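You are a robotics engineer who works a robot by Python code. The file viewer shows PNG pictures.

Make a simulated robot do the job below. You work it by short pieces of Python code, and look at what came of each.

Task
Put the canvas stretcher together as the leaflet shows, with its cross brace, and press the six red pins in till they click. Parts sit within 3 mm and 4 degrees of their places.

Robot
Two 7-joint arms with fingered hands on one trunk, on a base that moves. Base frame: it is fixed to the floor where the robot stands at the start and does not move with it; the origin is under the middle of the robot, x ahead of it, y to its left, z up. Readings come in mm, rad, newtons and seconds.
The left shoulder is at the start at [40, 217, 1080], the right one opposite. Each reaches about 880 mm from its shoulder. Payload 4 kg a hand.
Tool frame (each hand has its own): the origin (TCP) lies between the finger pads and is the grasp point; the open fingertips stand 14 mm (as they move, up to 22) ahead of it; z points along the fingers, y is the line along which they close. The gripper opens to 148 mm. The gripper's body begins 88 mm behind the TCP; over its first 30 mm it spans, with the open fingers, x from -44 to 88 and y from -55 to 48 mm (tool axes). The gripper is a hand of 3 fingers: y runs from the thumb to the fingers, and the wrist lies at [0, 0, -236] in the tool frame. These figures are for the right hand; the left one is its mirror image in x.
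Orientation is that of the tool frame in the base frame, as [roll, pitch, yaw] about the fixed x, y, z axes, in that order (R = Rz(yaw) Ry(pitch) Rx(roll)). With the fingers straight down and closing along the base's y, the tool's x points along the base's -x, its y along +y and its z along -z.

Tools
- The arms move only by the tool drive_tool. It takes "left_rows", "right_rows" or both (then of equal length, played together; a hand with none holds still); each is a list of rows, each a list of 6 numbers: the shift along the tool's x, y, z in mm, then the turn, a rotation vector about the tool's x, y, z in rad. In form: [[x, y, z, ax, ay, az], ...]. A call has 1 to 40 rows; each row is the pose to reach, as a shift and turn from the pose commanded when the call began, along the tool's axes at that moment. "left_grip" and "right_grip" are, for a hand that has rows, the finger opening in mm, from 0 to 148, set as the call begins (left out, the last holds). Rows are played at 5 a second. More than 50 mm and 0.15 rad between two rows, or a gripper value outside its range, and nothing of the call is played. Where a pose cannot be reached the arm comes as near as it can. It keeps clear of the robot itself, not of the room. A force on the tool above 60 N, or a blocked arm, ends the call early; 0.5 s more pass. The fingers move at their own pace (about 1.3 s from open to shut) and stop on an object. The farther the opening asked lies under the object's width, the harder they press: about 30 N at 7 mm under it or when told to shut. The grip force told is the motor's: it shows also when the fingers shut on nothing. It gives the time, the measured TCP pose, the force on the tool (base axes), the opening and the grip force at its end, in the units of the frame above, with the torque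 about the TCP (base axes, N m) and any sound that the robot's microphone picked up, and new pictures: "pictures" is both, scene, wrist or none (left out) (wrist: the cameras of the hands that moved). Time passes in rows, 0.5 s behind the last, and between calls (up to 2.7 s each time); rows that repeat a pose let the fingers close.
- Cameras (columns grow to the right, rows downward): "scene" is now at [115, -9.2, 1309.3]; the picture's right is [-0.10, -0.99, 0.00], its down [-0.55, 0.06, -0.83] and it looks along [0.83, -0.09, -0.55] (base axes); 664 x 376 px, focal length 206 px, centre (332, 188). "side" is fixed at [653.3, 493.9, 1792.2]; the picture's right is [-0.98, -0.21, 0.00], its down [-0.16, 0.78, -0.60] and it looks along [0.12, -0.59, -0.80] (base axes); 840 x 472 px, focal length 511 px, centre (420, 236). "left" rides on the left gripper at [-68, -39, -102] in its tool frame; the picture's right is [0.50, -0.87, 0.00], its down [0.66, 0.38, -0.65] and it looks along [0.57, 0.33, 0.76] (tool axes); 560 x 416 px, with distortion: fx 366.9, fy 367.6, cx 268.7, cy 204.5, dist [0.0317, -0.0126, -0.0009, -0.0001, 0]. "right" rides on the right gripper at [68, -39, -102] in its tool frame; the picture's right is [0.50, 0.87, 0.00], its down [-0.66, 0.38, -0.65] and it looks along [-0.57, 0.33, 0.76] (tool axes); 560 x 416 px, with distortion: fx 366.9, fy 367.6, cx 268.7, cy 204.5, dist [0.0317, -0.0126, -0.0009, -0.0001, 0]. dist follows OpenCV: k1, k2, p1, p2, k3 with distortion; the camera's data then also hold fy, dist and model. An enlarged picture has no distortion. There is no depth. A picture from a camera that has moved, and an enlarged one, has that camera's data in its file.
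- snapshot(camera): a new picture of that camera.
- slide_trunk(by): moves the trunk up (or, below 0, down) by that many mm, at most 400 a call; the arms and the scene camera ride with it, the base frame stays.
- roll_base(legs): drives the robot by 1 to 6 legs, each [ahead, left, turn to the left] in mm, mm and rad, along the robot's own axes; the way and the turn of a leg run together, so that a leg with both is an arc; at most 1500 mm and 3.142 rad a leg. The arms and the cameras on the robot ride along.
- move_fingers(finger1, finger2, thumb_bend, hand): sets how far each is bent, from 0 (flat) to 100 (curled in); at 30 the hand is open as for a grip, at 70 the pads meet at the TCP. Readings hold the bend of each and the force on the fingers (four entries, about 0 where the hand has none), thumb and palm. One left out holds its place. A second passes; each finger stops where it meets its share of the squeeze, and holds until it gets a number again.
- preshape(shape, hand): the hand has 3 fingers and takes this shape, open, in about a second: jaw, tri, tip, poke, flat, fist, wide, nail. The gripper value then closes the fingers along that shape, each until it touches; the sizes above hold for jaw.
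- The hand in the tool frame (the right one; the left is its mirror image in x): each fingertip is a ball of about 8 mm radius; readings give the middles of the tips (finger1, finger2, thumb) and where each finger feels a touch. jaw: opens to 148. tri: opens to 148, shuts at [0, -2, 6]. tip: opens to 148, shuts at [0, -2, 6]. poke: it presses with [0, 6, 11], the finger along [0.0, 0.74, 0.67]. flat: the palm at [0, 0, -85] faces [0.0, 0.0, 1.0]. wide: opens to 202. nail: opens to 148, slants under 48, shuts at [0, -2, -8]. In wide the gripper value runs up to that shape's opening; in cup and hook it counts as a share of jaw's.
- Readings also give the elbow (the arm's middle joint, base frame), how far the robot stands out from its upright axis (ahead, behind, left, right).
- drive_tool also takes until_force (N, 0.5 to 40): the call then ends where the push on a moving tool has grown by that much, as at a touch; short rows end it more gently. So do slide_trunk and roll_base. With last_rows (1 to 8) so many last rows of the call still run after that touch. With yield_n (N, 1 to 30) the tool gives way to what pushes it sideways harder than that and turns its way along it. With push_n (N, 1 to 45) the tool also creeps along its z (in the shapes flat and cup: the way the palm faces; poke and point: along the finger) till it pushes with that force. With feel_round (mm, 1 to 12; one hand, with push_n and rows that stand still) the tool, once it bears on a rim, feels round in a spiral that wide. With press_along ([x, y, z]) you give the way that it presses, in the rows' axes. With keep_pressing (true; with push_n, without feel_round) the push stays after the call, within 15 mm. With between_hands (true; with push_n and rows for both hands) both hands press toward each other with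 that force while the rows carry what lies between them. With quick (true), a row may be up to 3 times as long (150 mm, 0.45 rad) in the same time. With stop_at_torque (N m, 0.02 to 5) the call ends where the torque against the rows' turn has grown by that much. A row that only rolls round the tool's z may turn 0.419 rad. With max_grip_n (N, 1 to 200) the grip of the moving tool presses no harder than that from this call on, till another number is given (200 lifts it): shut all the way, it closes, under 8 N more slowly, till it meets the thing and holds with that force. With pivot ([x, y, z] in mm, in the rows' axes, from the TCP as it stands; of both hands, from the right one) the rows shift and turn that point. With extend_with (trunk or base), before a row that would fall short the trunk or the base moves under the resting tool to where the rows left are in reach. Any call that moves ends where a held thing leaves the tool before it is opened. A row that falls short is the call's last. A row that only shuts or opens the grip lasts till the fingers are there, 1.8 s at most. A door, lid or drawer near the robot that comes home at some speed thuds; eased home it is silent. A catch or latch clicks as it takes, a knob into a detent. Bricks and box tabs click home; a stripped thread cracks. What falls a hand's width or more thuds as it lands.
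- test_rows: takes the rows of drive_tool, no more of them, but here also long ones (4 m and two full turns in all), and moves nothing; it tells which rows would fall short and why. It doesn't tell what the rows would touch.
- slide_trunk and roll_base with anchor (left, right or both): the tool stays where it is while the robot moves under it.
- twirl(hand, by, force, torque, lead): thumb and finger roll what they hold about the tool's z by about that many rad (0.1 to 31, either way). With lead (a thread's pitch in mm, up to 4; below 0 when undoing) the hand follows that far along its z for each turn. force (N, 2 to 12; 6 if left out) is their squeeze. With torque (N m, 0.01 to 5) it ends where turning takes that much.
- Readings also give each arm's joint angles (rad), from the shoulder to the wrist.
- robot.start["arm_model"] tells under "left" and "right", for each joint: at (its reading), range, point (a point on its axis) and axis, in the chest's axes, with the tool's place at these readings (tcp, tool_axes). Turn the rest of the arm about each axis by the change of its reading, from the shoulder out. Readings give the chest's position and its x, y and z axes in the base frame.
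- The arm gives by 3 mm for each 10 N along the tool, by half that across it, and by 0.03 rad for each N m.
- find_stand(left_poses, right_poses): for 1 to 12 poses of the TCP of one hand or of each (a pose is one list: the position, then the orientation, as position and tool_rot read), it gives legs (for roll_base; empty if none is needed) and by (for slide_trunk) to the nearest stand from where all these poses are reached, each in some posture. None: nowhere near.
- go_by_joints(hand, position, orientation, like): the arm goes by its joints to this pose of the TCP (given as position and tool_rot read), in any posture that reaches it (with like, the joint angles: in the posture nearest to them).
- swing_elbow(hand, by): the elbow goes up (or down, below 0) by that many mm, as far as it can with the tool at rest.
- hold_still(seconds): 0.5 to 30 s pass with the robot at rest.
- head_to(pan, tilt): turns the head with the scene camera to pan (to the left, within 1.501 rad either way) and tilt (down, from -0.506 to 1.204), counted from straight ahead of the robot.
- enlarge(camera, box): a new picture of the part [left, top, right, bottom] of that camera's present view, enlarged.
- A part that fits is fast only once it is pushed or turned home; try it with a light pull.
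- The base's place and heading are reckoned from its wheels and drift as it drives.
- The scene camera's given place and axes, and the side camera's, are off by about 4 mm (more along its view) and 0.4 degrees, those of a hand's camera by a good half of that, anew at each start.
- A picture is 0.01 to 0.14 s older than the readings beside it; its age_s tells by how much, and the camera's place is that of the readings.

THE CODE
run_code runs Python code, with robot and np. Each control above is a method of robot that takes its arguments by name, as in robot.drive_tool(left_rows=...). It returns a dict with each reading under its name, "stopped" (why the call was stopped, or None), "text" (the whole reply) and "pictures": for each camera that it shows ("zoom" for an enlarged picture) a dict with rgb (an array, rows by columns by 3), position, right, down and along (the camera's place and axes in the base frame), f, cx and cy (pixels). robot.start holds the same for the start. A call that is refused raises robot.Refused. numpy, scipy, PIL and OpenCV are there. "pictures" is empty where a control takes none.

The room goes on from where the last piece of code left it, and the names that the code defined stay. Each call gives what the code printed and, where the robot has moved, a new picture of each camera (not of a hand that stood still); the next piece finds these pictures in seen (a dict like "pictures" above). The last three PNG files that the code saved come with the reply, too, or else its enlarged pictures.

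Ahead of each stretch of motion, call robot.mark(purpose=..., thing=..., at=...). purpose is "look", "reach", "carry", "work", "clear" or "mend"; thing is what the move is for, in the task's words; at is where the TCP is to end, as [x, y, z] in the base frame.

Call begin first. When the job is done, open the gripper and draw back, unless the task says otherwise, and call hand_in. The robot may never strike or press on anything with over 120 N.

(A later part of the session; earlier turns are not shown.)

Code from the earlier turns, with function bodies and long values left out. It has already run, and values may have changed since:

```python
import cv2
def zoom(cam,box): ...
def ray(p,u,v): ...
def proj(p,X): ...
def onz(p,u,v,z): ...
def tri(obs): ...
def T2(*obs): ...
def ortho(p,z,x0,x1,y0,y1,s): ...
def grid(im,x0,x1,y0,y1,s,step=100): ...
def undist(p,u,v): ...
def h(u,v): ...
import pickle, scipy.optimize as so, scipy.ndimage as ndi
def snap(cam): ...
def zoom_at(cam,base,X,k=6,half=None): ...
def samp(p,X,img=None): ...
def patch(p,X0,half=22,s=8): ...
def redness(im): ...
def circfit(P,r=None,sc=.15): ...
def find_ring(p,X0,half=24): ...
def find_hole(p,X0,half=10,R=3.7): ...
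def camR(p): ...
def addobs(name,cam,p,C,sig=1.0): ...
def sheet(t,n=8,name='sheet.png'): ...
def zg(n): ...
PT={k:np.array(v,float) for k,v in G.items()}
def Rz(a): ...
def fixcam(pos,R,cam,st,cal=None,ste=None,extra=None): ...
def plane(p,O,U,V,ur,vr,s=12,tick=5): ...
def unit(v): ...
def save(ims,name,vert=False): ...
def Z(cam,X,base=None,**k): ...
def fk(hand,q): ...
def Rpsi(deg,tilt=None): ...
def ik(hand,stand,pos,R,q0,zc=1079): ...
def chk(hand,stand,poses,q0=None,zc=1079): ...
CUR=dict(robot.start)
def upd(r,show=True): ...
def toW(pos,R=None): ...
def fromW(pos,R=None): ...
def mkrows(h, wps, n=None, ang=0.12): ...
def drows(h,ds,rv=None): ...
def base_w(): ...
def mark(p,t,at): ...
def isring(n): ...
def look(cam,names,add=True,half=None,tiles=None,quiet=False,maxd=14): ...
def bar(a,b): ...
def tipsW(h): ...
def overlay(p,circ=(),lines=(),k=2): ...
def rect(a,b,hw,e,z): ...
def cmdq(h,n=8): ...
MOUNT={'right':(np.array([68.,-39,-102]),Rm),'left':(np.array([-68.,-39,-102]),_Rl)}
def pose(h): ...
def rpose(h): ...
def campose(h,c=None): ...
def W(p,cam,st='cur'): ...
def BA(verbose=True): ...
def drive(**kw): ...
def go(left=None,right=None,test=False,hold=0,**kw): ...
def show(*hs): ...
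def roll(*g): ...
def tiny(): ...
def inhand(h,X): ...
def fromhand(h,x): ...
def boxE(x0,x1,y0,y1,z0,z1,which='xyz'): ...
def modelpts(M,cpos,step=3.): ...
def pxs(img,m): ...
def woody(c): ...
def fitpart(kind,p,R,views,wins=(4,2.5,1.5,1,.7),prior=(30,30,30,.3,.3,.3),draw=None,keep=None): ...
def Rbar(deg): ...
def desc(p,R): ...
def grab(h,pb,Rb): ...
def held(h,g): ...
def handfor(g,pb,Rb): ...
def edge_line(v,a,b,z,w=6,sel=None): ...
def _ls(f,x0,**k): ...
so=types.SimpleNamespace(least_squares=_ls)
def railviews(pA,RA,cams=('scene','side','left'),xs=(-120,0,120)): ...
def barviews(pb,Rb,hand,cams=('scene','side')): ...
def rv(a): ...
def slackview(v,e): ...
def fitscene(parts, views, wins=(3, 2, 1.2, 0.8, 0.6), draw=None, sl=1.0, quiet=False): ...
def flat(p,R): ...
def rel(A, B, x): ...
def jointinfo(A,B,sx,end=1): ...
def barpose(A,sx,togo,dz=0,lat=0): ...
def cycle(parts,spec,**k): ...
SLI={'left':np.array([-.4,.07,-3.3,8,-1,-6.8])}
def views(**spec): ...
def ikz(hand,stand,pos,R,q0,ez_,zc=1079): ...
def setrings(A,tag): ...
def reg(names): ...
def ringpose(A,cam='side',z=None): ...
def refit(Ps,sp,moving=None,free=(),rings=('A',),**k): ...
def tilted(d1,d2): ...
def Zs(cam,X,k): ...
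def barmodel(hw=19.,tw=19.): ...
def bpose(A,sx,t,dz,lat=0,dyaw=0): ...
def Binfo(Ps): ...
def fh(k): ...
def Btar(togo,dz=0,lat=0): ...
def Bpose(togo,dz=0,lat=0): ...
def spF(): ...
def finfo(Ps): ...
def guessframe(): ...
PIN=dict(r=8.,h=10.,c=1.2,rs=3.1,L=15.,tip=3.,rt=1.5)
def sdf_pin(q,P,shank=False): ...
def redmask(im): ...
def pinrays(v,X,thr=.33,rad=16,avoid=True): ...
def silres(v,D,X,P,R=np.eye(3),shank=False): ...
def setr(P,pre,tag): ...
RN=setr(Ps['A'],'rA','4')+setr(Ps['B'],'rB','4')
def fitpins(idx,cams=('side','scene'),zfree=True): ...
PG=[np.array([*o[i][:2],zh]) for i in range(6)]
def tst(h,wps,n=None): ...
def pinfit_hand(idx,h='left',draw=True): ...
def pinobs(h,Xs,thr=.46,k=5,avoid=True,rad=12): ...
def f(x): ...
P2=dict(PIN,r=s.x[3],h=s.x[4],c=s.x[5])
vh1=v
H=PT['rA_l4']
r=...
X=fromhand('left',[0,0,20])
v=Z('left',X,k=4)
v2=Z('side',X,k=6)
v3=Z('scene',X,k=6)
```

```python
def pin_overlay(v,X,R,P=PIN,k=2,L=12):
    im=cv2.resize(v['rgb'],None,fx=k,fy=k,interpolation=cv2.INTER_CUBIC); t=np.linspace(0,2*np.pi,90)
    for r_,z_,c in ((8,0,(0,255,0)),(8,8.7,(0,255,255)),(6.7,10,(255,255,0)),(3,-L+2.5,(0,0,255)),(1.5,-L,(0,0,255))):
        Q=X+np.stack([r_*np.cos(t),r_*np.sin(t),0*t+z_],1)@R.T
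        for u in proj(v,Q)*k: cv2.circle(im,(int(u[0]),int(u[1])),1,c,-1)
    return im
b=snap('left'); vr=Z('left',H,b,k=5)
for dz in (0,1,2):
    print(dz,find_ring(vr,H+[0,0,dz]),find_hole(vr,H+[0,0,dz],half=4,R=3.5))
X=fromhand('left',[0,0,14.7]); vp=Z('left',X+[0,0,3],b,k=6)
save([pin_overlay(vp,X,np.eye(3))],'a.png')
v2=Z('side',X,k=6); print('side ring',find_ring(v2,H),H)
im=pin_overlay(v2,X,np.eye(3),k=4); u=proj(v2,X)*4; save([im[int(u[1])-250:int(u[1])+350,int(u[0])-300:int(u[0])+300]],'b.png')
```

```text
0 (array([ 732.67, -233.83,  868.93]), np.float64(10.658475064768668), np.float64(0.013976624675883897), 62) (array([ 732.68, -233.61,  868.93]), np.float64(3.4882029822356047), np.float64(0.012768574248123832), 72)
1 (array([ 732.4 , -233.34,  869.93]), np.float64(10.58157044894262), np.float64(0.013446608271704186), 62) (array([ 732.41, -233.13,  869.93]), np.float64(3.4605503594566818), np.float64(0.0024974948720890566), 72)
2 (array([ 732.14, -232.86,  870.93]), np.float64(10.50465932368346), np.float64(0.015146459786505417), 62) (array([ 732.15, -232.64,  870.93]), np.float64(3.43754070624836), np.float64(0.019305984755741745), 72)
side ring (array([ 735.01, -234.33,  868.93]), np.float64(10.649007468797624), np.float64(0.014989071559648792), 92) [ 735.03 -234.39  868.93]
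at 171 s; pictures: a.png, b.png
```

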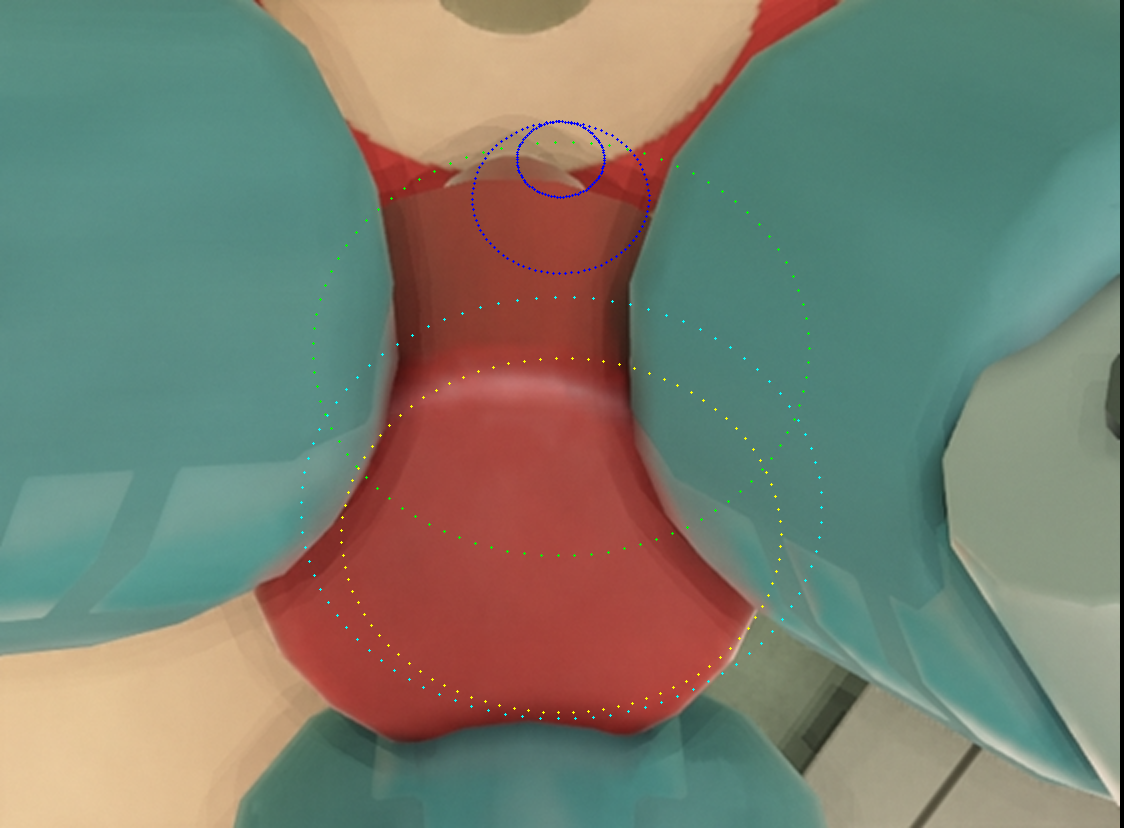

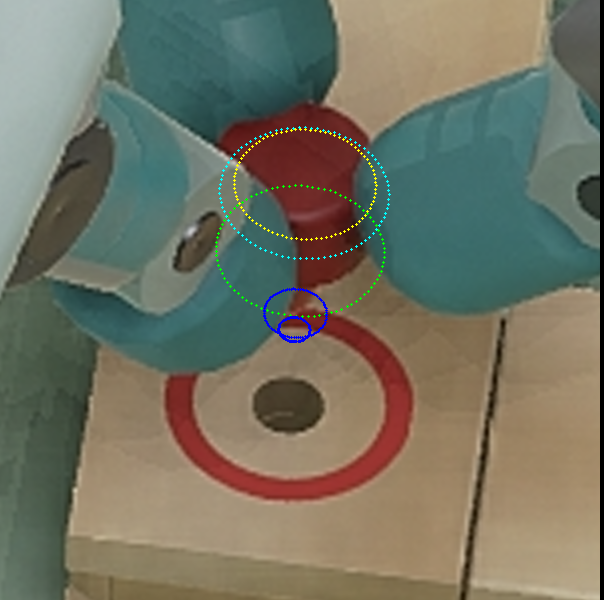

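```python
v3=Z('scene',X,k=6); print('scene ring',find_ring(v3,H))
im=pin_overlay(v3,X,np.eye(3),k=8); u=proj(v3,X)*8; a1=im[int(u[1])-300:int(u[1])+450,int(u[0])-350:int(u[0])+350]
Xh=np.array([861.68,190.37,923.13])+Rpsi(240)@[0,0,14.7]
a2=pin_overlay(vh1,Xh,np.eye(3),k=3); u=proj(vh1,Xh)*3
save([a1,a2[int(u[1])-400:int(u[1])+400,int(u[0])-350:int(u[0])+350]],'a.png')
print(MOUNT['left'], SLI if 'SLI' in globals() else None)
```

```text
scene ring (array([ 735.28, -234.35,  868.93]), np.float64(10.639684077028255), np.float64(0.020692681404650415), 97)
(array([ -68.,  -39., -102.]), array([[ 0.5 ,  0.66,  0.56],
       [-0.87,  0.38,  0.33],
       [ 0.  , -0.65,  0.76]])) {}
at 171 s; pictures: a.png
```

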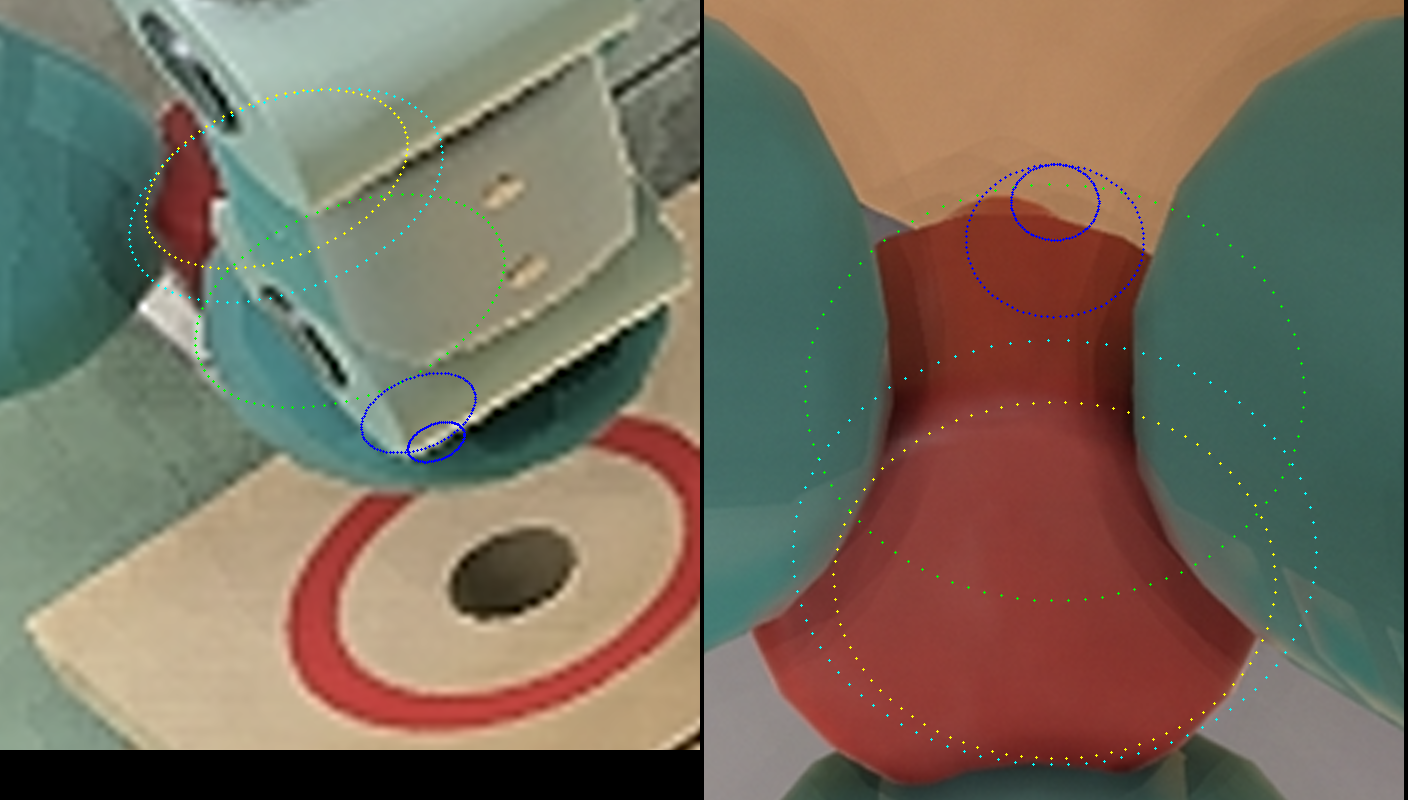

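```python
def edgepts(v,X,R=np.eye(3),win=1.2,L=12,dbg=None):
    # outline points of the held pin: model silhouette samples, refined along the normal; fingers are left out
    sc=v['f']/((X-v['position'])@v['along']); t=np.linspace(0,2*np.pi,120,endpoint=False); Q=[]
    for r_,z_ in ((8,0),(8,4),(8,8.7),(7.85,9.3),(7.4,9.8),(6.7,10)): Q.append(X+np.stack([r_*np.cos(t),r_*np.sin(t),0*t+z_],1)@R.T)
    U=proj(v,np.vstack(Q)); hull=cv2.convexHull(U.astype(np.float32))[:,0].astype(float); hull=np.vstack([hull,hull[:1]])
    s=np.r_[0,np.cumsum(np.linalg.norm(np.diff(hull,axis=0),axis=1))]; ss=np.linspace(0,s[-1],140,endpoint=False)
    C=np.stack([np.interp(ss,s,hull[:,0]),np.interp(ss,s,hull[:,1])],1); T=np.roll(C,-1,0)-np.roll(C,1,0); N=np.stack([T[:,1],-T[:,0]],1); N/=np.linalg.norm(N,axis=1)[:,None]
    N*=np.sign(((C-C.mean(0))*N).sum(1))[:,None]
    w=np.arange(-win-.8,win+.8,.05); im=v['rgb'].astype(np.float32); pr=pxs(im,C[:,None]+N[:,None]*w[None,:,None]*sc); out=[]
    for c,n,p in zip(C,N,pr):
        if np.isnan(p).any(): continue
        red=(p[:,0]-np.maximum(p[:,1],p[:,2]))/(p[:,0]+12); g=ndi.gaussian_filter1d(red,1.5,order=1); m=np.abs(w)<=win; j=np.where(m,g,0).argmin()
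        i0=max(j-10,0); i1=min(j+10,len(w)-1); a,o=p[i0],p[i1]
        if red[i0]<.35 or red[i0]-red[i1]<.25 or o[2]>o[0]+12: continue
        lum=((p[i0:i1+1]-o)@(a-o))/((a-o)@(a-o)); out.append(c+n*sc*(w[i0]-.025+.05*np.clip(lum,0,1).sum()))
    return np.array(out).reshape(-1,2)
def rays(v,C):
    d=v['along']+v['right']*((C[:,:1]-v['cx'])/v['f'])+v['down']*((C[:,1:]-v['cy'])/v['f']); return d/np.linalg.norm(d,axis=1)[:,None]
PH=dict(PIN,r=7.97,h=10,c=1.3)
def shiftv(v,d): q=dict(v); q['position']=v['position']+d; return q
VV={'left':shiftv(vp,H-np.array([732.67,-233.7,H[2]])),'side':shiftv(v2,H-np.array([735.01,-234.33,H[2]])),'scene':shiftv(v3,H-np.array([735.28,-234.35,H[2]]))}
X0=X+[1.5,-2.3,.5]
for it in range(3):
    E={c:edgepts(v,X0,win=(1.2,.7,.5)[it]) for c,v in VV.items()}
    for cams in (('left',),('left','side'),('left','scene'),('left','side','scene')):
        s=so.least_squares(lambda x:np.concatenate([silres(VV[c],rays(VV[c],E[c]),X0+x,PH) for c in cams if len(E[c])]),np.zeros(3)+1e-2,loss='soft_l1',f_scale=.08,diff_step=1e-2)
        if it==2: print(cams,[len(E[c]) for c in cams],X0+s.x-H,np.sqrt((s.fun**2).mean()))
    X0=X0+s.x
ims=[]
for c,k in (('left',1),('side',4),('scene',5)):
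    im=pin_overlay(VV[c],X0,np.eye(3),k=k)
    for e in E[c]*k: cv2.circle(im,(int(e[0]),int(e[1])),2,(255,0,255),-1)
    u=proj(VV[c],X0+[0,0,3])*k; ims.append(im[max(0,int(u[1])-210):int(u[1])+210,max(0,int(u[0])-250):int(u[0])+250])
save(ims,'a.png'); print(X-H)
```

```text
('left',) [29] [ 0.93 -1.48 24.82] 0.1637599303241468
('left', 'side') [29, 29] [ 1.41 -2.33 23.8 ] 0.18011902511478028
('left', 'scene') [29, 12] [ 1.03 -1.67 24.56] 0.17634853913421342
('left', 'side', 'scene') [29, 29, 12] [ 1.2  -1.78 24.45] 0.17430652722132586
[ 0.   0.  23.3]
at 171 s; pictures: a.png
```

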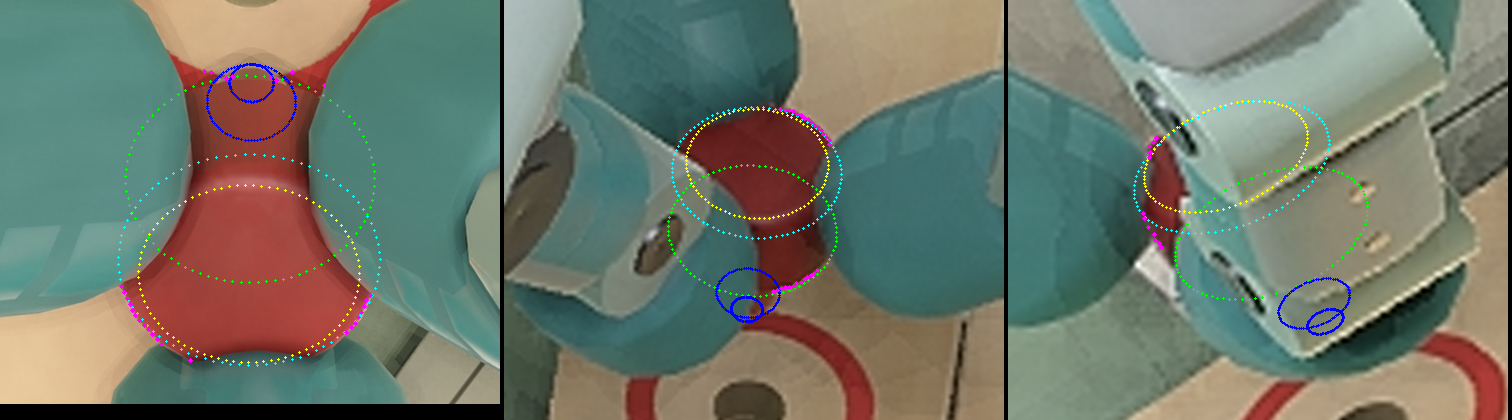

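```python
r=drive(left_rows=drows('left',[[-.7,1.1,-2],[-1.2,1.9,-5],[-1.2,1.9,-8],[-1.2,1.9,-9.5]]))
show('left')
PINH=np.array([0,0,0.])
def measure_pin(H,X0,cams=('left','side','scene'),draw=True,hp=None):
    VV={}
    for c in cams:
        b=snap(c); vr=Z(c,H,b,k=5 if c in MOUNT else 6); rr=find_ring(vr,H,half=10); 
        hh=find_hole(vr,H if rr is None else rr[0],half=3,R=3.5) if c in MOUNT else None
        print(c,'ring',rr,'hole',hh)
        if rr is None: continue
        VV[c]=shiftv(Z(c,X0+[0,0,3],b,k=6),H-rr[0])
    for it in range(3):
        E={c:edgepts(v,X0,win=(1.5,.8,.5)[it]) for c,v in VV.items()}
        for cs in [(cams[0],c) for c in list(VV)[1:]]+[tuple(VV)]:
            s=so.least_squares(lambda x:np.concatenate([silres(VV[c],rays(VV[c],E[c]),X0+x,PH) for c in cs if len(E[c])]+[[x[2]*.1]]),np.zeros(3)+1e-2,loss='soft_l1',f_scale=.08,diff_step=1e-2)
            if it==2: print(cs,[len(E[c]) for c in cs],X0+s.x-H,np.sqrt((s.fun**2).mean()))
        X0=X0+s.x
    if draw:
        ims=[]
        for c in VV:
            k={'left':1,'right':1,'side':4,'scene':5}[c]; im=pin_overlay(VV[c],X0,np.eye(3),k=k)
            for e in E[c]*k: cv2.circle(im,(int(e[0]),int(e[1])),2,(255,0,255),-1)
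            u=proj(VV[c],X0+[0,0,0])*k; ims.append(im[max(0,int(u[1])-210):int(u[1])+210,max(0,int(u[0])-250):int(u[0])+250])
        save(ims,'a.png')
    return X0,VV
X1,VV=measure_pin(H,H+[0,0,14.9])
v=Z('left',H,k=5); save([v['rgb']],'b.png')
```

```text
t 172.5 stopped None ["left joints allow a turn about the tool's z of: [5.236, -1.396]"]
left [ 733.83 -232.49  897.43] psi 240.00 tilt [-0.  0.] | read-cmd [-0.75  0.5   1.87] [-1.11  5.26  0.13] F [0.2, -0.1, 0.3] T [0.01, -0.02, 0.0] gap 14.3 7.6 
   tips [[-12.0, 7.1, 5.4], [12.1, 6.6, 5.4], [0.5, -11.8, 4.8]] ff [5.2, 6.4, 0.0, 0.1, 6.0, 0.0] q [1.511, 0.969, -1.299, 1.874, -2.339, 2.243, 2.03]
left ring (array([ 732.56, -234.18,  868.93]), np.float64(10.526748086801328), np.float64(0.016758647810257266), 40) hole (array([ 732.4 , -233.73,  868.93]), np.float64(3.2088922393812775), np.float64(0.08776399473159313), 72)
side ring (array([ 735.03, -234.33,  868.93]), np.float64(10.625368977170684), np.float64(0.013014423400186992), 46) hole None
scene ring (array([ 735.39, -234.43,  868.93]), np.float64(10.687310404455866), np.float64(0.018566514337384987), 47) hole None
('left', 'side') [36, 27] [-0.12  0.77 15.54] 0.17178204213509565
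('left', 'scene') [36, 11] [-0.06  0.92 15.46] 0.15547632140360307
('left', 'side', 'scene') [36, 27, 11] [-0.14  0.95 15.78] 0.18181648241362552
at 173 s; pictures: scene, left, side, a.png, b.png
```

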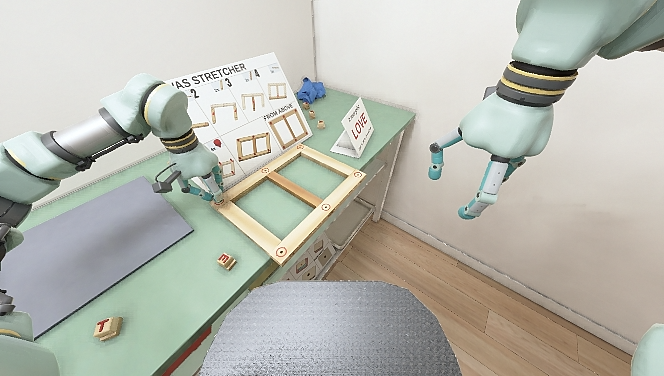

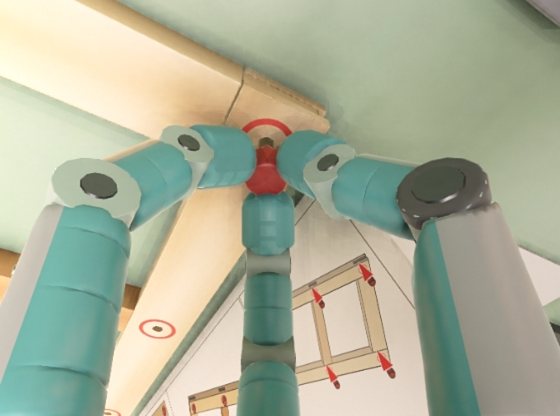

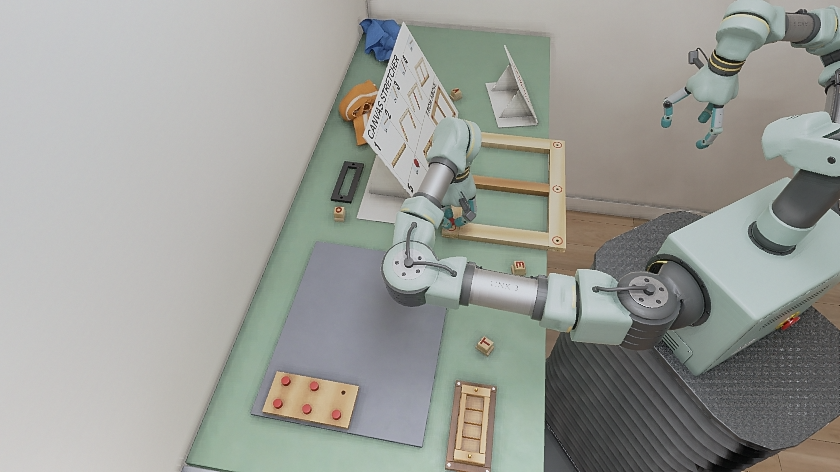

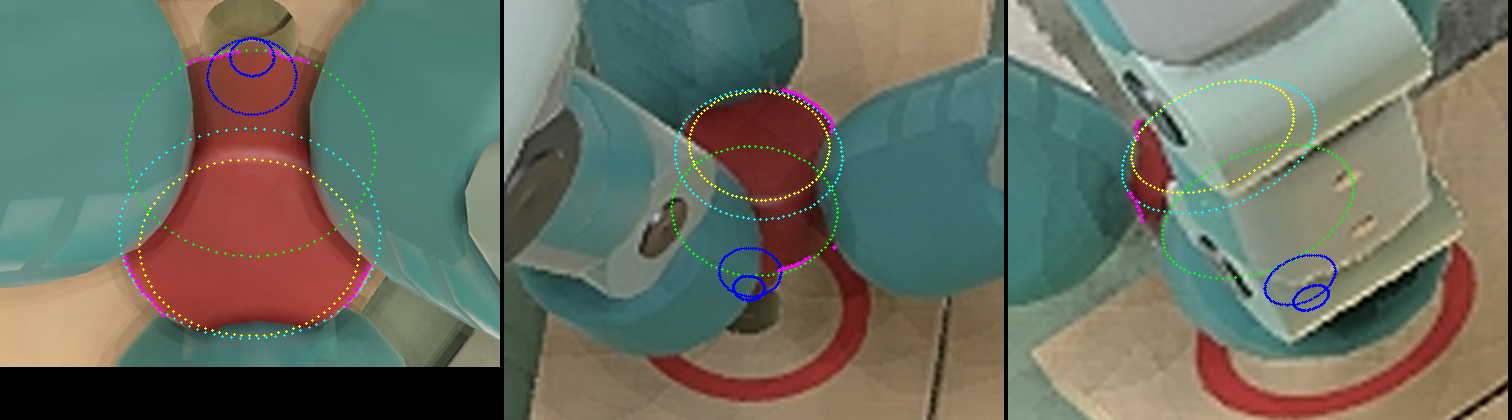

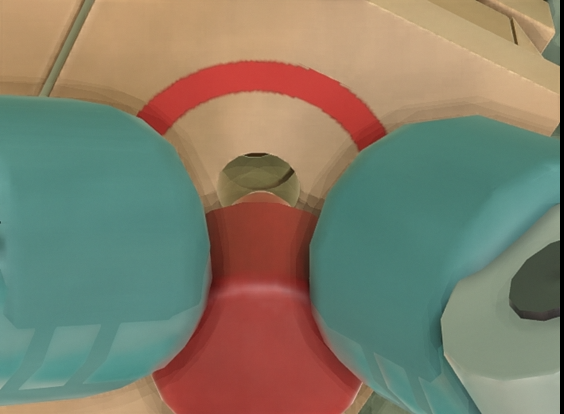

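```python
r=drive(left_rows=drows('left',[[.1,-.5,-z] for z in (1.5,3,4.5,6,7.5,9,10.5,12,13.2,14.4,15.4,16.4)]),until_force=4)
show('left'); print(CUR['left_touch']); print([l for l in r['text'].split('\n') if 'sound' in l or 'click' in l])
v=Z('left',H+[0,0,4],k=4); v2=Z('side',H,k=6); v3=Z('scene',H,k=6); save([v['rgb'],v3['rgb']],'a.png'); save([v2['rgb']],'b.png')
```

```text
t 174.9 stopped stopped in row 10 (left hand): the force on the tool changed by as much as was asked; the commanded pose now lies on the row's line, as far along as the tool got ["left joints allow a turn about the tool's z of: [5.236, -1.222]", "stopped in row 10 (left hand): the force on the tool changed by as much as was asked; the commanded pose now lies on the row's line, as far along as the tool got"]
left [ 733.33 -232.95  889.84] psi 239.99 tilt [0.36 1.09] | read-cmd [-0.11 -0.34 -1.84] [-1.71  6.49  2.37] F [-0.6, -0.1, -0.3] T [0.0, 0.02, 0.02] gap 13.8 7.1 
   tips [[-12.0, 7.1, 5.4], [10.1, 7.6, 6.1], [0.5, -11.8, 4.8]] ff [4.6, 5.3, 0.1, 0.0, 4.8, 0.0] q [1.485, 0.969, -1.297, 1.878, -2.346, 2.222, 2.044]
[[-5.8, 4.8, 4.8], [8.2, 5.4, 4.6], [0.7, -7.2, 5.4]]
[]
at 175 s; pictures: scene, left, side, a.png, b.png
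```

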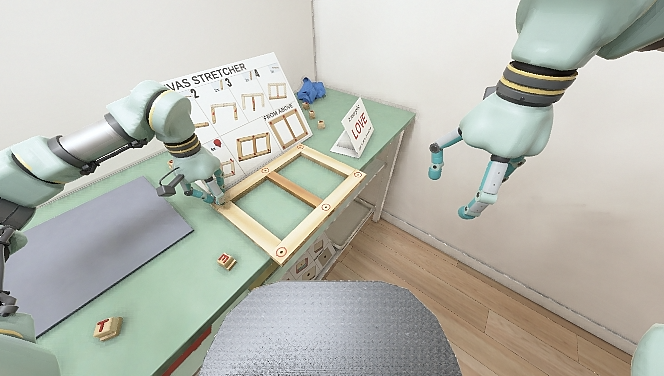

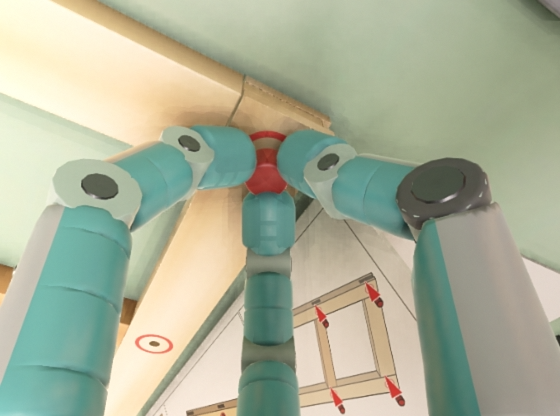

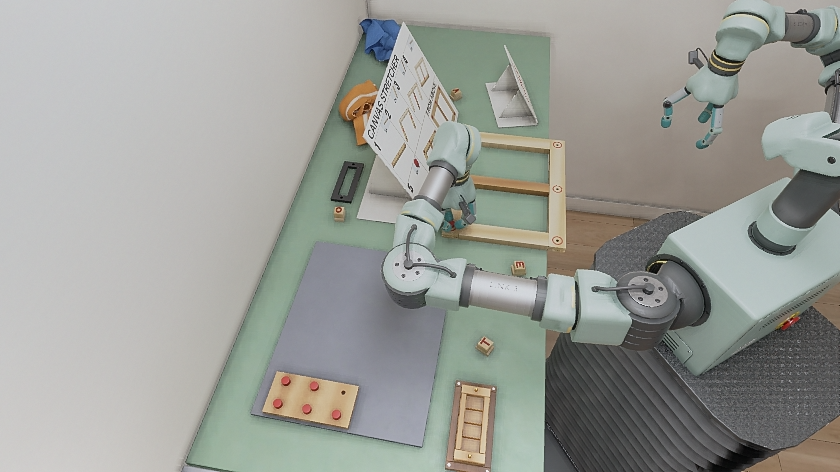

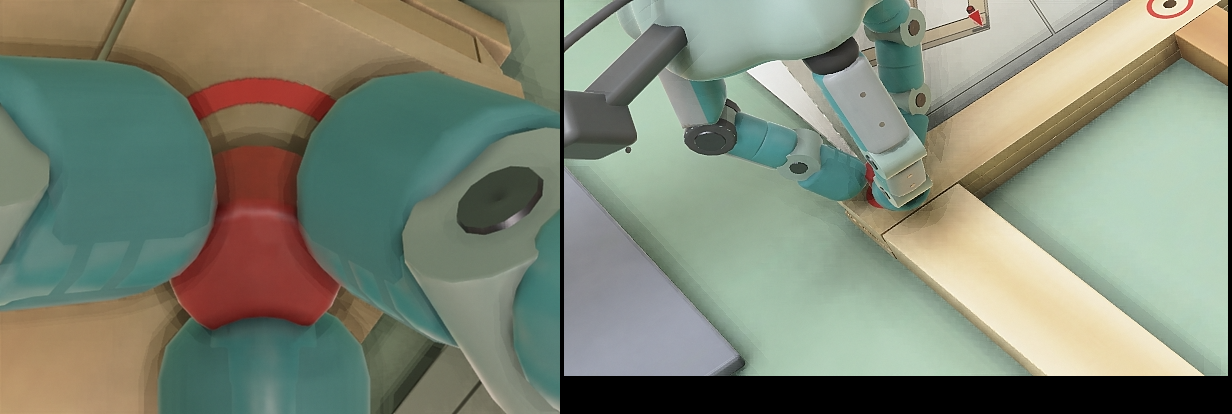

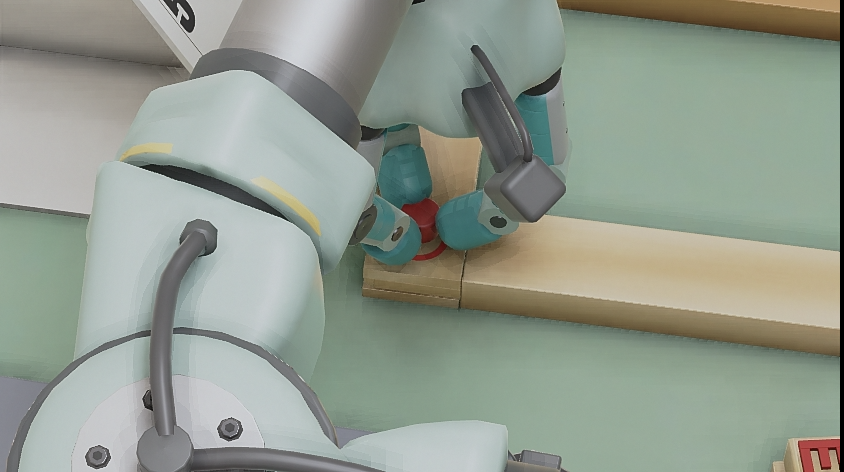

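```python
X2,VV=measure_pin(H,H+[0,0,7])
look('side',RN,add=False,quiet=False)
```

```text
left ring (array([ 733.36, -235.62,  868.93]), np.float64(10.8795828743594), np.float64(0.015579633987320207), 25) hole (array([ 731.6 , -234.27,  868.93]), np.float64(3.7608350170475155), np.float64(0.18706102479284525), 72)
side ring None hole None
scene ring None hole None
('left',) [40] [-0.68  0.73  6.68] 0.08553372278695832
side rA_l4 BAD None
side rA_m4 BAD None
side rA_r4 BAD None
side rB_l4 ok (array([0.02, 0.04, 0.  ]), 10.65, 0.01, 120)
side rB_m4 ok (array([0.03, 0.04, 0.  ]), 10.65, 0.02, 120)
side rB_r4 ok (array([0.02, 0.03, 0.  ]), 10.65, 0.01, 120)
at 175 s; pictures: a.png
```

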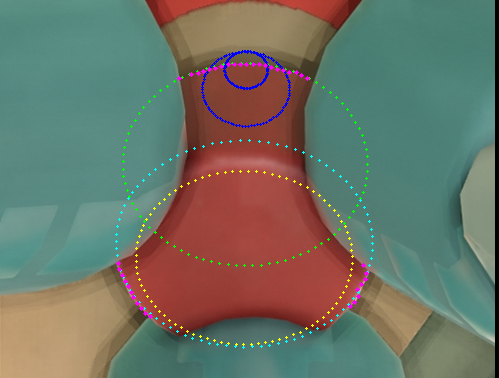

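```python
mark('work','red pin',H+[0,0,15])
def extra(r): return [l for l in r['text'].split('\n') if any(w in l.lower() for w in('sound','click','microphone','thud'))]
for k in range(5):
    r=drive(left_rows=drows('left',[[0,0,-1.2],[0,0,-2.4]]),left_grip=0,max_grip_n=14)
    print(k,pose('left')[0],rpose('left')[0][2],CUR['left_ft_force'],CUR['left_finger_gap'],CUR['left_finger forces'],CUR['left_touch'],extra(r))
    if extra(r) or r['stopped'] or CUR['left_ft_force'][2]>18: break
v=Z('left',H+[0,0,4],k=4); v2=Z('side',H,k=6); v3=Z('scene',H,k=6); save([v['rgb'],v3['rgb']],'a.png'); save([v2['rgb']],'b.png')
```

```text
t 175.9 stopped None ["left joints allow a turn about the tool's z of: [5.236, -1.222]"]
0 [ 733.33 -232.95  887.44] 888.4 [1.1, -0.8, 3.3] 13.8 [10.8, 13.1, 0.0, 0.0, 11.4, 0.0] [[-5.7, 4.8, 4.8], [8.0, 5.1, 5.4], [1.2, -6.7, 5.1]] []
t 176.6 stopped None ["left joints allow a turn about the tool's z of: [5.236, -1.222]"]
1 [ 733.33 -232.95  885.04] 887.1 [0.9, 0.8, 5.7] 13.8 [11.6, 13.7, 0.0, 0.0, 12.2, 0.0] [[-7.1, 5.5, 4.2], [7.3, 5.1, 5.0], [0.7, -6.2, 5.4]] []
t 177.3 stopped None ["left joints allow a turn about the tool's z of: [5.236, -1.222]"]
2 [ 733.33 -232.95  882.64] 886.7 [1.4, -0.1, 8.0] 13.9 [11.8, 14.4, 0.1, 0.0, 12.9, 0.1] [[-7.1, 5.7, 3.9], [7.9, 3.7, 4.0], [1.8, -7.4, 5.0]] []
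t 178.0 stopped None ["left joints allow a turn about the tool's z of: [5.236, -1.222]"]
3 [ 733.33 -232.95  880.24] 884.2 [0.9, -0.7, 11.4] 14.1 [12.8, 14.8, 0.0, 0.1, 13.7, 0.0] [[-5.9, 5.1, 4.7], [7.4, 4.3, 4.1], [0.8, -6.2, 4.5]] []
t 178.8 stopped None ["left joints allow a turn about the tool's z of: [5.236, -1.222]", 'heard: snap']
4 [ 733.33 -232.95  877.84] 880.4 [0.2, 0.2, 11.3] 14.2 [13.2, 14.7, 0.0, 0.0, 16.0, 0.0] [[-6.3, 5.0, 4.0], [8.3, 3.9, 3.8], [0.4, -7.1, 6.1]] []
at 179 s; pictures: scene, left, side, a.png, b.png
```

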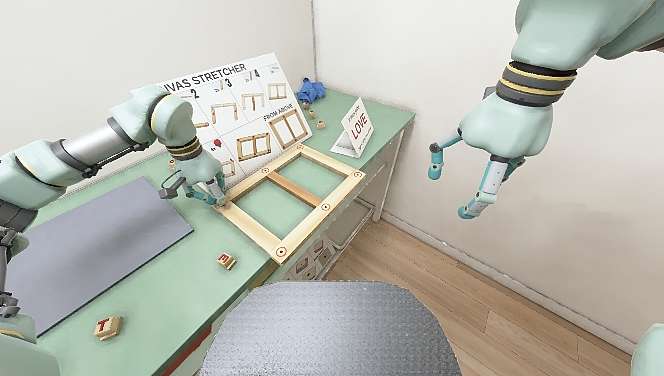

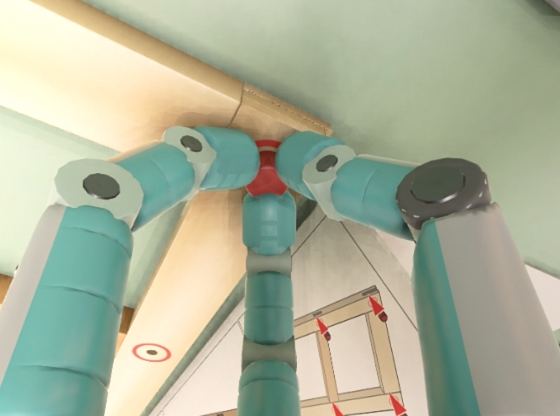

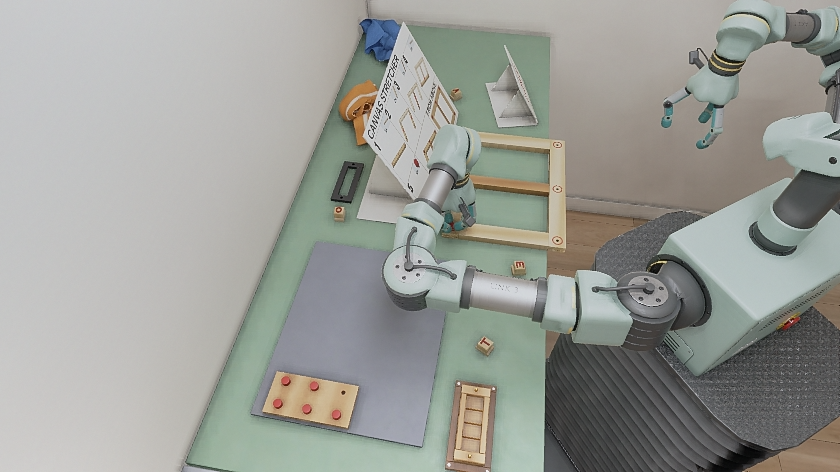

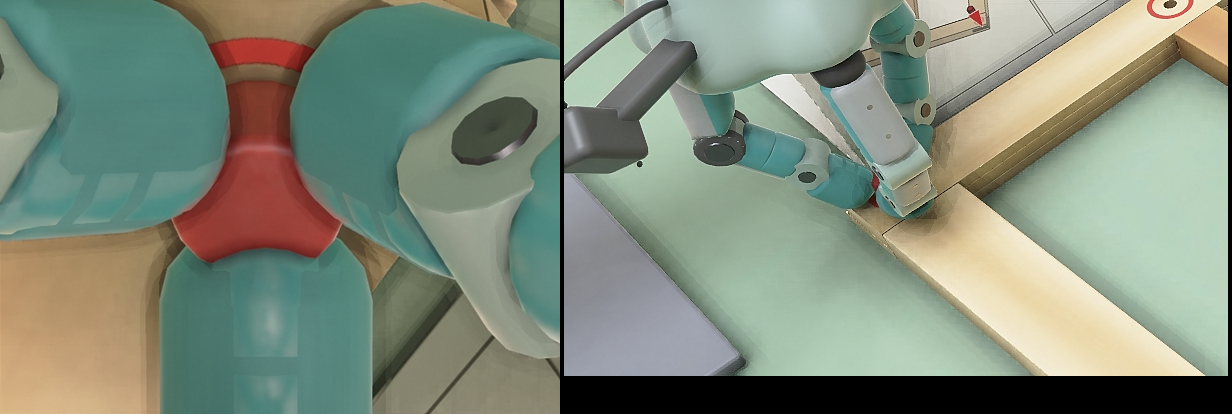

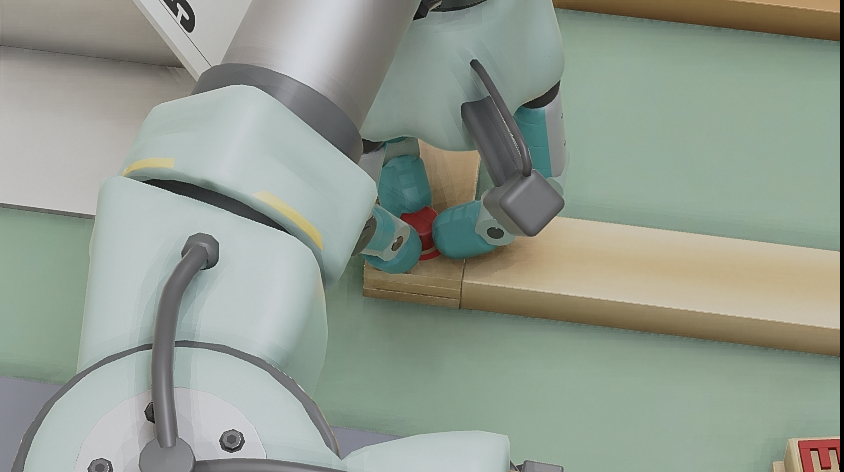

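```python
mark('clear','red pin',H+[0,3,45])
r=drive(left_rows=drows('left',[[0,0,3],[0,0,7],[0,.5,14],[0,1.5,24],[0,3,32],[0,4,36]]),left_grip=30)
show('left')
X2,VV=measure_pin(H,H+[0,0,.5])
v=Z('left',H+[0,0,4],k=4); v2=Z('side',H,k=6); v3=Z('scene',H,k=6); save([v['rgb'],v3['rgb']],'b.png')
```

```text
t 180.5 stopped None ["left joints allow a turn about the tool's z of: [5.236, -1.396]"]
left [ 733.33 -228.95  913.84] psi 239.99 tilt [0.36 1.09] | read-cmd [ 0.89  0.88 -0.54] [-3.21  3.88  4.37] F [0.4, 0.6, 0.9] T [-0.01, -0.02, -0.04] gap 29.4 0.1 
   tips [[-19.3, 11.5, 6.0], [20.2, 12.1, 5.3], [0.1, -22.4, 5.7]] ff [0.0, 0.1, 0.0, 0.0, 0.0, 0.1] q [1.55, 0.976, -1.302, 1.878, -2.33, 2.276, 2.012]
left ring None hole (array([ 731.76, -230.64,  868.93]), np.float64(3.500562233211465), np.float64(0.30714850844717256), 72)
side ring None hole None
scene ring None hole None
() [] [0.03 0.03 0.5 ] 3.243476599059574e-08
Traceback (most recent call last):
  File "code107", line 4, in <module>
    X2,VV=measure_pin(H,H+[0,0,.5])
          ~~~~~~~~~~~^^^^^^^^^^^^^^
  File "code103", line 24, in measure_pin
    save(ims,'a.png')
    ~~~~^^^^^^^^^^^^^
  File "code11", line 21, in save
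    h_=max(i.shape[0] for i in ims); Image.fromarray(np.hstack([np.pad(i,((0,h_-i.shape[0]),(0,4),(0,0))) for i in ims])).save(name)
ValueError: max() iterable argument is empty
at 181 s; pictures: scene, left, side, 1511_zoom.png, 1513_zoom.png, 1515_zoom.png
```

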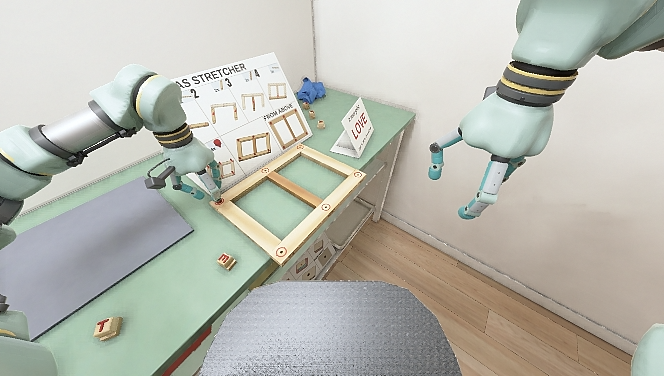

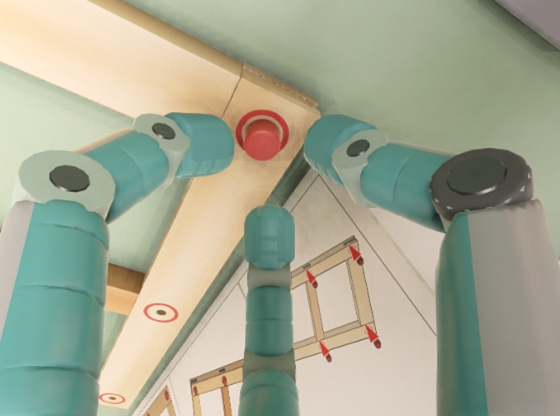

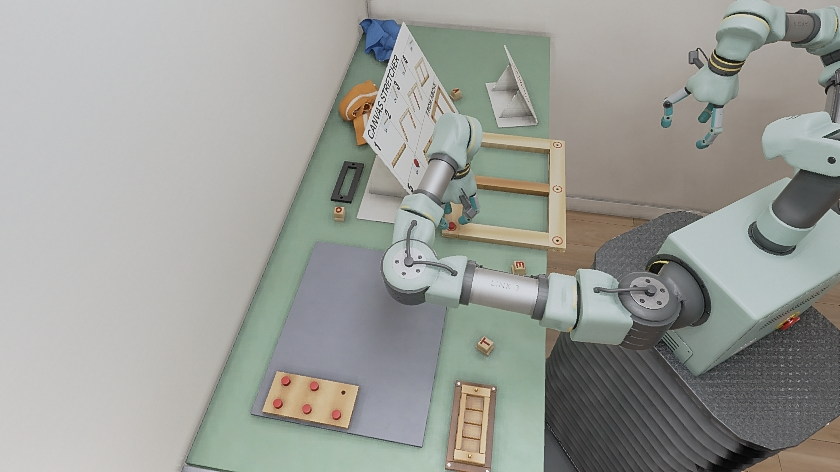

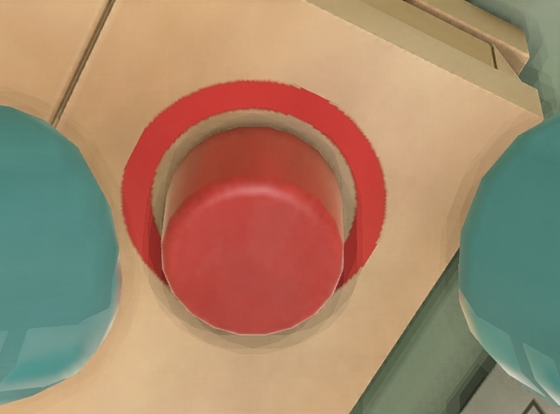

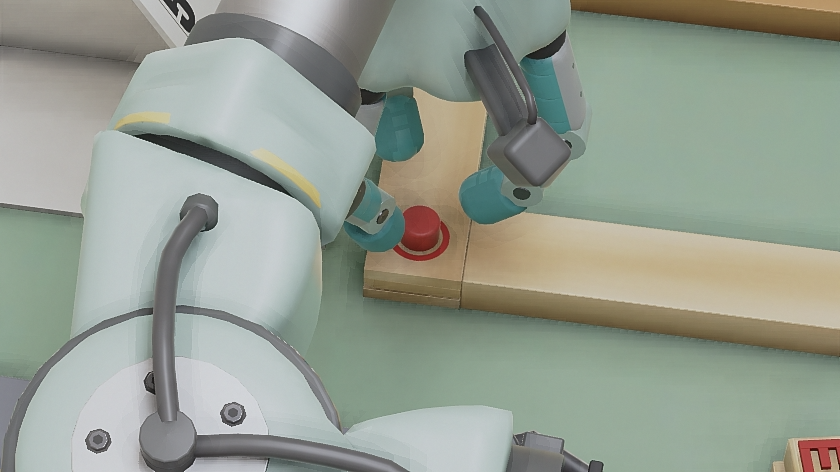

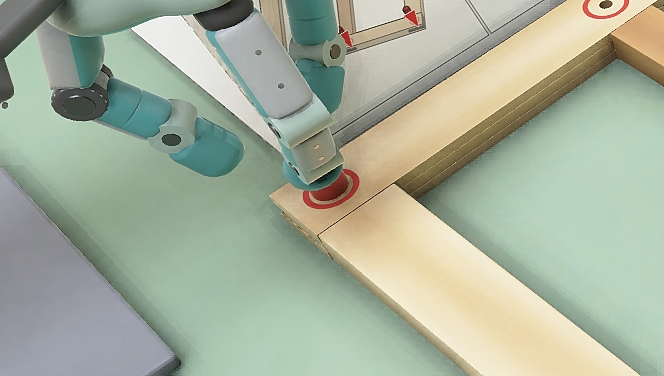

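```python
def ring_outer(v,H,R0=12.,fixr=False):
    C=np.array(H,float); th=np.linspace(0,2*np.pi,120,endpoint=False); D=np.stack([np.cos(th),np.sin(th),0*th],-1)
    az=unit((v['position']-H)*[1,1,0]); D=D[D@az>-.25]
    for w in (3.2,1.,.7):
        rs=np.arange(R0-w,R0+w,.04); pr=redness(samp(v,C+D[:,None]*rs[None,:,None])); P=[]
        for d,q in zip(D,pr):
            if np.isnan(q).any(): continue
            g=ndi.gaussian_filter1d(q,3,order=1); j=len(g)-1-np.argmax((g<.6*g.min())[::-1]); j0=max(j-12,0); j=j0+g[j0:j+1].argmin()
            a=q[max(j-10,0)]; o=q[min(j+10,len(q)-1)]
            if a<.25 or not(.02<o<.2): continue
            P.append((C+d*rs[j])[:2])
        P=np.array(P)
        if len(P)<15: return None
        s=so.least_squares(lambda x:np.linalg.norm(P-x[:2],axis=1)-(R0 if fixr else x[2]),[*C[:2],R0],loss='soft_l1',f_scale=.05); C[:2]=s.x[:2]
    return C,s.x[2],np.sqrt((s.fun**2).mean()),len(P)
def seat(H,cams=('left','side','scene'),name='a.png'):
    ims=[]
    for c in cams:
        v=Z(c,H+[0,0,3],k=5 if c in MOUNT else 6); rr=ring_outer(v,H)
        if rr is None: print(c,'no ring'); continue
        X0=rr[0]+[0,0,.5]
        for w in (1.2,.7,.5):
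            E=edgepts(v,X0,win=w)
            if len(E)<6: break
            s=so.least_squares(lambda x:silres(v,rays(v,E),X0+[0,0,x[0]],PH),[.01],loss='soft_l1',f_scale=.08,diff_step=1e-2); X0=X0+[0,0,s.x[0]]
        print(c,'ring',rr[0]-H,'r %.2f e %.2f n %d'%rr[1:],'head above rail %.2f'%(X0[2]-H[2]),len(E))
        k=1 if c in MOUNT else 4; im=pin_overlay(v,X0,np.eye(3),k=k); u=proj(v,X0+[0,0,3])*k; ims.append(im[max(0,int(u[1])-200):int(u[1])+200,max(0,int(u[0])-220):int(u[0])+220])
    if ims: save(ims,name)
    return ims
_=seat(H)
look('side',RN[3:],add=False); look('left',['rA_m4'],add=False);tiny()
```

```text
left ring [-2.29 -1.01  0.  ] r 12.03 e 0.04 n 70 head above rail 0.31 89
side ring [-0.4  0.2  0. ] r 11.88 e 0.08 n 53 head above rail 0.27 99
scene ring [-0.09  0.19  0.  ] r 11.87 e 0.10 n 68 head above rail 0.78 49
side rB_l4 ok (array([0.01, 0.04, 0.  ]), 10.65, 0.01, 120)
side rB_m4 ok (array([0.03, 0.04, 0.  ]), 10.64, 0.02, 120)
side rB_r4 ok (array([0.01, 0.03, 0.  ]), 10.65, 0.01, 120)
left rA_m4 ok (array([-2.01, -1.72,  0.  ]), 10.71, 0.03, 120)
at 181 s; pictures: a.png, t.png
```

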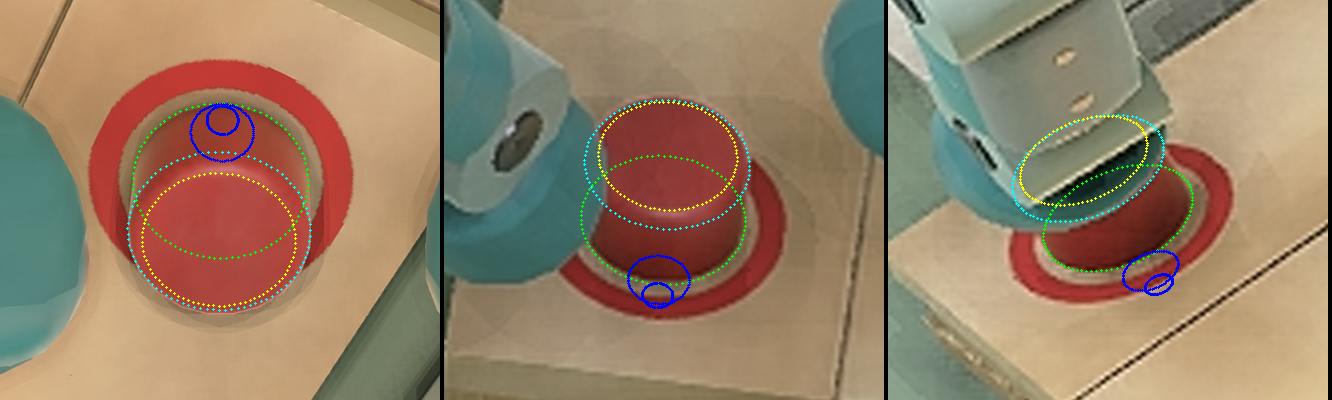

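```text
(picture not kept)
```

```python
left_pins=[0,2,3,4,5]
fp=fitpins(left_pins,cams=('side',),zfree=False); print({i:fp[i]-PG[i] for i in fp})
OFFP=np.array([-.9,.1,0])
i=0; G=PG[i]+OFFP
mark('reach','red pin',G+[0,0,15])
r=go(left=[((752,-110,935),Rpsi(240),45),((815,80,940),Rpsi(240),45),(G+[-5,-16,50],Rpsi(240),40),(G+[0,0,34],Rpsi(240),16),(G+[0,0,21],Rpsi(240),8)],left_grip=30)
show('left')
O=pinobs('left',{j:PG[j] for j in left_pins})
for j,(v,d) in O.items():
    s1=so.least_squares(lambda x:silres(v,d,PG[j]+[*x,.3],P2),np.zeros(2)+1e-2,loss='soft_l1',f_scale=.1,diff_step=1e-2); print(j,s1.x,np.sqrt((s1.fun**2).mean()))
tiny()
```

```text
{0: array([-0.01, -0.07,  0.  ]), 2: array([-0.02, -0.07, -0.  ]), 3: array([-0.02, -0.07, -0.  ]), 4: array([-0.04, -0.07,  0.  ]), 5: array([-0.07, -0.02,  0.  ])}
t 184.8 stopped None ["left joints allow a turn about the tool's z of: [4.014, -2.443]"]
left [861.   233.44 891.22] psi 240.00 tilt [0. 0.] | read-cmd [-1.17 -0.66 -1.72] [-0.88  1.66  2.13] F [-0.9, 0.7, 0.5] T [0.04, 0.03, 0.01] gap 29.4 0.0 
   tips [[-19.3, 11.5, 6.0], [20.2, 12.1, 5.3], [0.1, -22.4, 5.7]] ff [0.1, 0.0, 0.1, 0.0, 0.0, 0.0] q [1.592, 1.923, -1.419, 1.545, -2.335, 2.162, 0.796]
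0 [-1.85 -0.53] 0.18526088614231365
2 [-1.13 -0.53] 0.946627615704287
3 [-1.09 -1.02] 0.06813765259912062
5 [-0.35 -1.01] 0.07486722070860306
at 185 s; pictures: scene, left, side, t.png
```

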